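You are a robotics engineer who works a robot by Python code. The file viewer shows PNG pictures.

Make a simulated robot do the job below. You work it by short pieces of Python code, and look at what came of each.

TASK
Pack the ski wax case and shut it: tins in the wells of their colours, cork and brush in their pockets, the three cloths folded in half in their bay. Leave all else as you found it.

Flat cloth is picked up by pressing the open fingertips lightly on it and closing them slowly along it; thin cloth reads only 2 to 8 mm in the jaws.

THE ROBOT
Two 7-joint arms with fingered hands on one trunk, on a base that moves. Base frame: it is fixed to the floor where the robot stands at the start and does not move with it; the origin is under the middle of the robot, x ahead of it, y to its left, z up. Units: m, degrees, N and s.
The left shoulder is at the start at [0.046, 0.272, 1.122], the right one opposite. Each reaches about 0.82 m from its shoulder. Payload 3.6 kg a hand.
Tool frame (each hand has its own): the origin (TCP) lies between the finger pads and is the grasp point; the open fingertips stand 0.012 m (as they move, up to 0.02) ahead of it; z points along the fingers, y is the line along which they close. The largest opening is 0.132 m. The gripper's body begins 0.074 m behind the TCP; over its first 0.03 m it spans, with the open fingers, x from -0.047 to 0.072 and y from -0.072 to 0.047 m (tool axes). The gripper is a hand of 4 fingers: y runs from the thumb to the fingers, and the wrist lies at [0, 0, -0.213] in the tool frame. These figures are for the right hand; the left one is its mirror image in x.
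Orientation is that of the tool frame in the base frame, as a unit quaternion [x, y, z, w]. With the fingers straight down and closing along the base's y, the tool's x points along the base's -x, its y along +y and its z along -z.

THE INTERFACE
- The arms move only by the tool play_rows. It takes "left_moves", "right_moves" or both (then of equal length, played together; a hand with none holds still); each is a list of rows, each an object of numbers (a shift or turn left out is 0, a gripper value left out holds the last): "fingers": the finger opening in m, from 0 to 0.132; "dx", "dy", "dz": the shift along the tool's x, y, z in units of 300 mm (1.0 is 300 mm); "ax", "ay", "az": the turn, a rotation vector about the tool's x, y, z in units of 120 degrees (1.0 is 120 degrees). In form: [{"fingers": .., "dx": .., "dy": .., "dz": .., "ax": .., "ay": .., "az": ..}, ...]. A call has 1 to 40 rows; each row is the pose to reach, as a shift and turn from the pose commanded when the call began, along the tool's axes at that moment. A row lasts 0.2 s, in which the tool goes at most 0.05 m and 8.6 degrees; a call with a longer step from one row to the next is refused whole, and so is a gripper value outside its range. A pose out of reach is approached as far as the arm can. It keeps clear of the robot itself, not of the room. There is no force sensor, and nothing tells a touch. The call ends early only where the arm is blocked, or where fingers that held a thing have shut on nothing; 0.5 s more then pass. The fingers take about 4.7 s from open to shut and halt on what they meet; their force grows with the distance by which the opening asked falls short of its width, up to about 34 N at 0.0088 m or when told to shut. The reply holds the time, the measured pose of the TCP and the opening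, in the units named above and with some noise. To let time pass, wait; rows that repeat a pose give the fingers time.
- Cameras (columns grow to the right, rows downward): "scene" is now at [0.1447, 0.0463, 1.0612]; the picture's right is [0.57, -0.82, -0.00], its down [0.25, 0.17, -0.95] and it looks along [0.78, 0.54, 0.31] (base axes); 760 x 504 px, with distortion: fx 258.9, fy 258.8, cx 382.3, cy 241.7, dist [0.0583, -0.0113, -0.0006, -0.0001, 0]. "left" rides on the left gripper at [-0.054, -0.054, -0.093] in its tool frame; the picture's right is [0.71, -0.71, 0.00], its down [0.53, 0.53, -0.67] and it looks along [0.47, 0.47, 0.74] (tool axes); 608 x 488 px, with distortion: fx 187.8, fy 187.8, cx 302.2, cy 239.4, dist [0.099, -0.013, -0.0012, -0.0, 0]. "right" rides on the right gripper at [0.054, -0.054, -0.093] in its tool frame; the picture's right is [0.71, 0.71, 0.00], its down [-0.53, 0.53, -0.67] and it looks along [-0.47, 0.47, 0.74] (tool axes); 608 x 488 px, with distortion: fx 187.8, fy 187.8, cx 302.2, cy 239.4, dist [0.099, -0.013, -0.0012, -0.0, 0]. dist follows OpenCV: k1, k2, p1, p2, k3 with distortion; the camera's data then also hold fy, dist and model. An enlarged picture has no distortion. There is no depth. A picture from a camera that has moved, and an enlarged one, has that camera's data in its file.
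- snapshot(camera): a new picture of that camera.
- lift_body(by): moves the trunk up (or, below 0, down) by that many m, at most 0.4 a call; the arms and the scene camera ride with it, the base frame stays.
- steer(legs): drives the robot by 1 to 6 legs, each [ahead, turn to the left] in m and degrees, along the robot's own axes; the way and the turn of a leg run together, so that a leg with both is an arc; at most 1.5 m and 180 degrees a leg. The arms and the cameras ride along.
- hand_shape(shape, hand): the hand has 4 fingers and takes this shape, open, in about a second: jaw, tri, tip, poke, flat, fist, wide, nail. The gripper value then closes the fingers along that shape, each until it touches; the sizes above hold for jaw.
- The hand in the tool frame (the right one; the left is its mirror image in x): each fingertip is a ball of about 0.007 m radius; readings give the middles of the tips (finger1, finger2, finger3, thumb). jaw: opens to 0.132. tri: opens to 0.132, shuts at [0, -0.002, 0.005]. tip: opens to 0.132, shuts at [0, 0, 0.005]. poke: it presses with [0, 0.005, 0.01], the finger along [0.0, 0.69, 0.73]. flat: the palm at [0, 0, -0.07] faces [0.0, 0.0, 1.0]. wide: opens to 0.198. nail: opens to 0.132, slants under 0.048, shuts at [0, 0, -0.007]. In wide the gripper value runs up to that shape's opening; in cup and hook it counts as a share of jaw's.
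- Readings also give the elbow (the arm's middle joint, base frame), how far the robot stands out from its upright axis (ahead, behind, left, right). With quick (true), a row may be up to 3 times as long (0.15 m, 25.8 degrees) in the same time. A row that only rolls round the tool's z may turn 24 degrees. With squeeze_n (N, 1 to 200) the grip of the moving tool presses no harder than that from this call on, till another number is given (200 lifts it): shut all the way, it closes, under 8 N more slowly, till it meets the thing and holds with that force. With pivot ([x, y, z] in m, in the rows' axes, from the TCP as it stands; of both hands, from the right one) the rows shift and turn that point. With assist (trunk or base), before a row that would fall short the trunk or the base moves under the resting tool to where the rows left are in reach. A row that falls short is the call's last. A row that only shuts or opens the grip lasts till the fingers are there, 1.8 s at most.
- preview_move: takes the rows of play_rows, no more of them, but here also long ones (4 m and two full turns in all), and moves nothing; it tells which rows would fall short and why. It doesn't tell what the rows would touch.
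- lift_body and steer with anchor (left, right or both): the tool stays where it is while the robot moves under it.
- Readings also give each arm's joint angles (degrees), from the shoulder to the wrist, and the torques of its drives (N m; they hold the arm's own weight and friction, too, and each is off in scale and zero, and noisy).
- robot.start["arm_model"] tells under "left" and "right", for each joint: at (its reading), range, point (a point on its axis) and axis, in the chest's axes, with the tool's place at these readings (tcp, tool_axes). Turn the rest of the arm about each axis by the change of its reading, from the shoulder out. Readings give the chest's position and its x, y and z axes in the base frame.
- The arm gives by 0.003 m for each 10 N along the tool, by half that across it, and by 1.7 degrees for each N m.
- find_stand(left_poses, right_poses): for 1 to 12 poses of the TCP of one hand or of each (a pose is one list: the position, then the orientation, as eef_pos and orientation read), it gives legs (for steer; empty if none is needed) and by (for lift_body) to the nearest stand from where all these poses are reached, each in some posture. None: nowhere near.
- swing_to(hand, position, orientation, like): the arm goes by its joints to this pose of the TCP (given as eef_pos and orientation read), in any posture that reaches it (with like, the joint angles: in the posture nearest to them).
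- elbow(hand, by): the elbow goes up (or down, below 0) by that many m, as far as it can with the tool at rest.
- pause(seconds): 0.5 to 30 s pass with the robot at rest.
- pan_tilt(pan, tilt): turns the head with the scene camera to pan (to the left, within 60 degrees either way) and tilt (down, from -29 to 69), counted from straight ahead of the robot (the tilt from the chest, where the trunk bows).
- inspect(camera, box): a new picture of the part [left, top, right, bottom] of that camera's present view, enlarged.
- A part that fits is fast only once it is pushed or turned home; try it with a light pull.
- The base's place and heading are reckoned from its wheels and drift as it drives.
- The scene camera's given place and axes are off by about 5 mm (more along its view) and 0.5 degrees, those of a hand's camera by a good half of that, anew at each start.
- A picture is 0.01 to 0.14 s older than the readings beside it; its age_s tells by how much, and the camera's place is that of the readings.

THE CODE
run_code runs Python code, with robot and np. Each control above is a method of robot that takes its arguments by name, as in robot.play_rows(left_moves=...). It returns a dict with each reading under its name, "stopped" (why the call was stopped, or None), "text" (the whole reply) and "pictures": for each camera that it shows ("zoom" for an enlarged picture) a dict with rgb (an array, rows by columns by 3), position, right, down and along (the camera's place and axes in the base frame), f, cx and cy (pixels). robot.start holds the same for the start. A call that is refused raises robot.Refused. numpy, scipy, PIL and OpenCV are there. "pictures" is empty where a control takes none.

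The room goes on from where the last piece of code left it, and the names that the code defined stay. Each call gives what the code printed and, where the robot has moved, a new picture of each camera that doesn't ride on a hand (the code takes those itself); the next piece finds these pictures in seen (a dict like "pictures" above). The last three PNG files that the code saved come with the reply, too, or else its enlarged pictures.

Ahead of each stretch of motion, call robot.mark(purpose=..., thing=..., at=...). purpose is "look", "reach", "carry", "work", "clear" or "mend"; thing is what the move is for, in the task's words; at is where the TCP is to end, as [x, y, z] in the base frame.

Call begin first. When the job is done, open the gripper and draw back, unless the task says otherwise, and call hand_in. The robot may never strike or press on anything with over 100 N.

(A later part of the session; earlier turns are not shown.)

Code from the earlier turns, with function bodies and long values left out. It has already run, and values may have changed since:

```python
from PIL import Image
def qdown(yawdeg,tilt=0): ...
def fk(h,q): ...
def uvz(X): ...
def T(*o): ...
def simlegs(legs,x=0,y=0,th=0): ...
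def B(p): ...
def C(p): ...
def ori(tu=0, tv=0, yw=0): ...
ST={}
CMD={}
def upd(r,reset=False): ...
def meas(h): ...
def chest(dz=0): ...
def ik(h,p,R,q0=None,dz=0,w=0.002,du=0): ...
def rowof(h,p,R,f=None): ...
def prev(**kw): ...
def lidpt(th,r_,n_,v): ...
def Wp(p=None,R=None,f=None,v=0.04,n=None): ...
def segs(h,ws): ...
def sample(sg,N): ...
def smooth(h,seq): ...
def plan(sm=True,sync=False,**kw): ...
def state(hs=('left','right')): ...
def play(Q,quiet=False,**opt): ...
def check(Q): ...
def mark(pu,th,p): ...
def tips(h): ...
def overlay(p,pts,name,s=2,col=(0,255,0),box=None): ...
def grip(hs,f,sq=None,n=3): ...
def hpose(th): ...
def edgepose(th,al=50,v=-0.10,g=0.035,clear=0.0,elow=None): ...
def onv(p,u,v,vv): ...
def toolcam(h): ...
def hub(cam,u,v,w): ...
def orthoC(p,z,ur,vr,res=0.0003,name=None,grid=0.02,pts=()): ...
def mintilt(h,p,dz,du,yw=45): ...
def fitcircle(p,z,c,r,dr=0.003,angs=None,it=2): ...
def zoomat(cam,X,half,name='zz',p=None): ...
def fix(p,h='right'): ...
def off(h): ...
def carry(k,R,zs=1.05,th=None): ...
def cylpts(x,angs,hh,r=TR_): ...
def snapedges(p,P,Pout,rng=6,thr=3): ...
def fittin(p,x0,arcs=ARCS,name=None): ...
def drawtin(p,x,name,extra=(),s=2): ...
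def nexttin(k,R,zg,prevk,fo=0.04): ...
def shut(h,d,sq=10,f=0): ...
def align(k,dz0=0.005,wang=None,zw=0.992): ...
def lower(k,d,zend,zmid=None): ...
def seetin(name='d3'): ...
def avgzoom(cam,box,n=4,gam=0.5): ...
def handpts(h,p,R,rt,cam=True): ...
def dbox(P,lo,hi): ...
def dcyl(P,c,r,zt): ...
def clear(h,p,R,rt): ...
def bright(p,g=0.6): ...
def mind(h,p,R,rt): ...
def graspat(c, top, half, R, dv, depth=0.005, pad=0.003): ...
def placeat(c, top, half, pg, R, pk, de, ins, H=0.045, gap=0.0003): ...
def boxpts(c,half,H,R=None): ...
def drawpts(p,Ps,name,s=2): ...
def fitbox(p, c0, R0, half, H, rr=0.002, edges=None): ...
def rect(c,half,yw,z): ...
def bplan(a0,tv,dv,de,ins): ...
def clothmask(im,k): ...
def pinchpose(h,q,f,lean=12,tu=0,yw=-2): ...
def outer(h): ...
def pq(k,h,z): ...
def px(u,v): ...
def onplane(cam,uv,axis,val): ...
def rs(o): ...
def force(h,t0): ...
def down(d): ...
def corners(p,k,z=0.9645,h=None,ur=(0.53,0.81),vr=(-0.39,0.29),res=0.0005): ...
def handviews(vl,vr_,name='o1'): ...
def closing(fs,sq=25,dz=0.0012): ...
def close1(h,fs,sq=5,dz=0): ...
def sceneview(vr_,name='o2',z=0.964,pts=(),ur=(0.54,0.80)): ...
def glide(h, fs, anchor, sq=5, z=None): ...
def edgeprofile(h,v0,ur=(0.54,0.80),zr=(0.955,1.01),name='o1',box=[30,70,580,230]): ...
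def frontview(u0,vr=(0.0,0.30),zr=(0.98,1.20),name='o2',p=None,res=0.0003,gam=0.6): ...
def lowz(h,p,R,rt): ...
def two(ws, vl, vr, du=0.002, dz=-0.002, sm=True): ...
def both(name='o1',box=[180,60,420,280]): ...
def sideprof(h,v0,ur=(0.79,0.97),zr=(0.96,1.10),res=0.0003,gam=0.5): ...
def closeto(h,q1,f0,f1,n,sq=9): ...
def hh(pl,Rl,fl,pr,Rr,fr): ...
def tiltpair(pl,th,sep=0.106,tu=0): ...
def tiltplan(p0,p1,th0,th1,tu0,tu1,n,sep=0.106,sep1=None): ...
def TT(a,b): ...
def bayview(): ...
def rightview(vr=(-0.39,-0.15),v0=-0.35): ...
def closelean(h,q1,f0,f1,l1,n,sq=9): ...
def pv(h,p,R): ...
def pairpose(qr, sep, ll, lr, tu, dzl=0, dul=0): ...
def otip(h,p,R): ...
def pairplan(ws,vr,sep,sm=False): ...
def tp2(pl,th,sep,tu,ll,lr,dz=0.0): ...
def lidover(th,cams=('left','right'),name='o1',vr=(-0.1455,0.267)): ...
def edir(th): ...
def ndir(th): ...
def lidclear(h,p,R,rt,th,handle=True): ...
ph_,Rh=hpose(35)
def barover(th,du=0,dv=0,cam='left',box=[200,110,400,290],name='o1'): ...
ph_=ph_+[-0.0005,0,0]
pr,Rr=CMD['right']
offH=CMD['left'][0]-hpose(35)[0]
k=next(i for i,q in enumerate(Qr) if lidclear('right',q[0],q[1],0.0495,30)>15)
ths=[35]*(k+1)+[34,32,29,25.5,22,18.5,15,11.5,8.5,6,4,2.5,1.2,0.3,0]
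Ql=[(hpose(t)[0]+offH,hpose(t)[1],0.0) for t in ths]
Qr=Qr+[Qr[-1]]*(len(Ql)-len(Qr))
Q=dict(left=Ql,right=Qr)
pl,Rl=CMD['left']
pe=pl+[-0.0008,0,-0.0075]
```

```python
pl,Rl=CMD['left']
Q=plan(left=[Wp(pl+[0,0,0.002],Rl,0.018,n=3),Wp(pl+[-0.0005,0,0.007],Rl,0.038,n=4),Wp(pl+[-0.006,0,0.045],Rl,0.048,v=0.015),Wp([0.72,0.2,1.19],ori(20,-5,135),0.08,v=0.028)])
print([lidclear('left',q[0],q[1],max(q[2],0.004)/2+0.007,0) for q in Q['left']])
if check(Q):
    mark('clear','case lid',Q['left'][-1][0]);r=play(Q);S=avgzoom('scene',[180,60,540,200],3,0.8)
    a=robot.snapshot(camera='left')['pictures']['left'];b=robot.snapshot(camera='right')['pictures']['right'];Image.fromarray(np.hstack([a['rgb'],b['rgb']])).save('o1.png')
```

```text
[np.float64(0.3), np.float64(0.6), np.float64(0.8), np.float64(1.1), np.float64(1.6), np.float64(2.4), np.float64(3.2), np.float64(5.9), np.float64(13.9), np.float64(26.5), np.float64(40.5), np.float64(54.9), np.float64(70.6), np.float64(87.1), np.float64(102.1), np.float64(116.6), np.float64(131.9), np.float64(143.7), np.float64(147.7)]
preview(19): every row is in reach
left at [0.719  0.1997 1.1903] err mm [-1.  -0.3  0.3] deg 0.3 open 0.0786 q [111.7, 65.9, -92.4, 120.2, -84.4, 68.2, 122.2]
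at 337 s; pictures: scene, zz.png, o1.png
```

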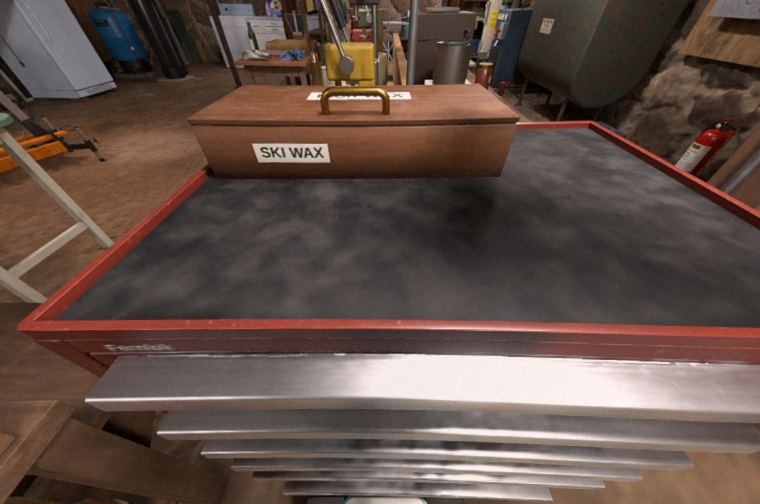

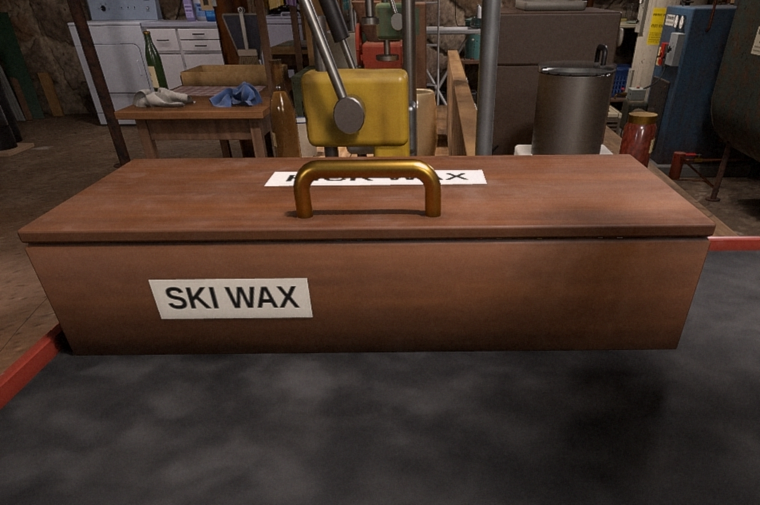

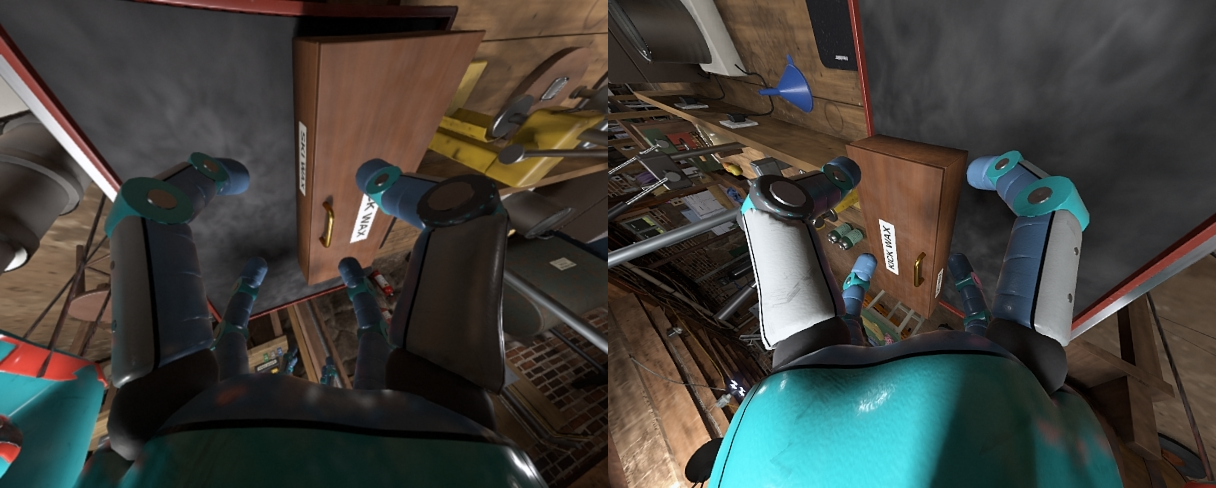

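```python
Rz=fix(avgzoom('right',[230,120,370,200],3,0.7));Lz=fix(avgzoom('left',[285,10,495,90],3,0.7),'left')
frontview(0.786,(-0.17,0.28),zr=(1.0,1.09),name='o2',res=0.0003,gam=0.8)
Image.fromarray(np.hstack([Lz['rgb'],Rz['rgb']])).save('o1.png')
print(ST['left_opening'],ST['right_opening'])
```

```text
0.0786 0.0842
at 337 s; pictures: zz.png, o2.png, o1.png
```

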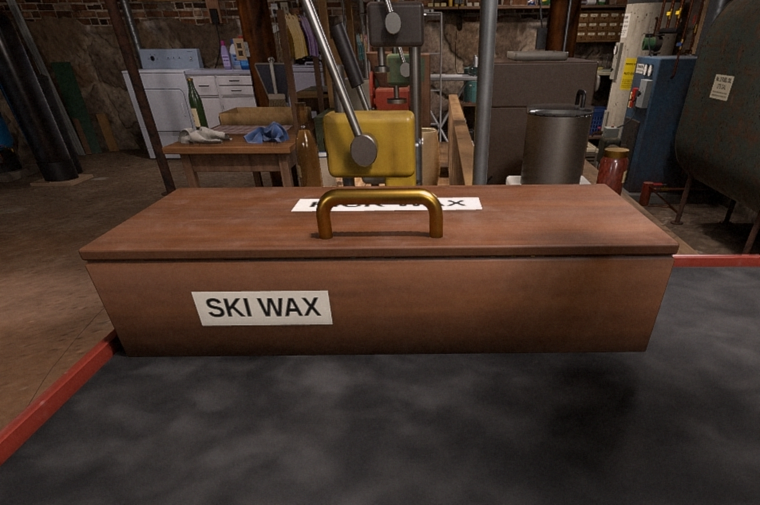

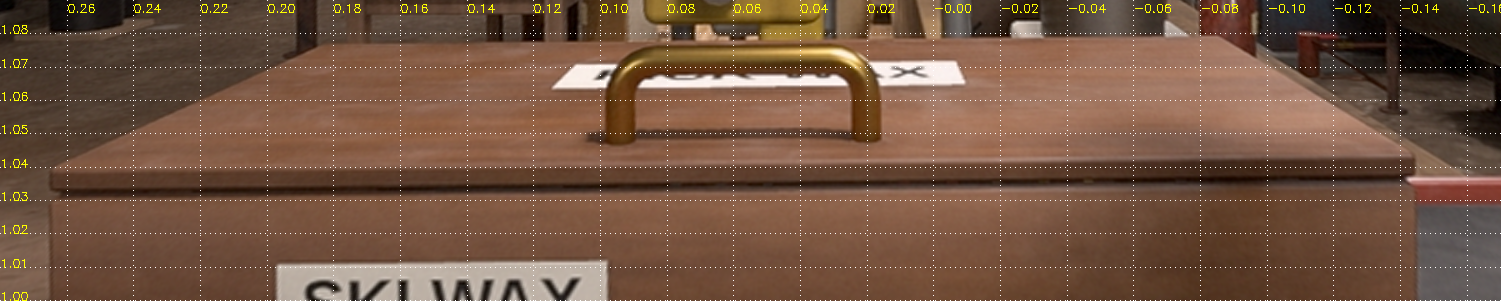

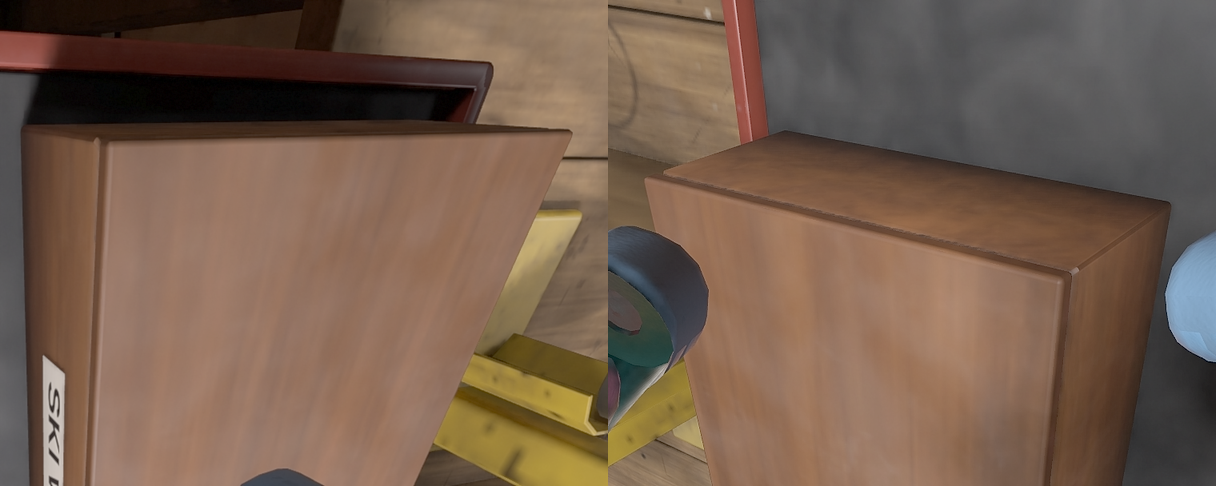

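Request:
hand_in()

```text
Handed in.
```

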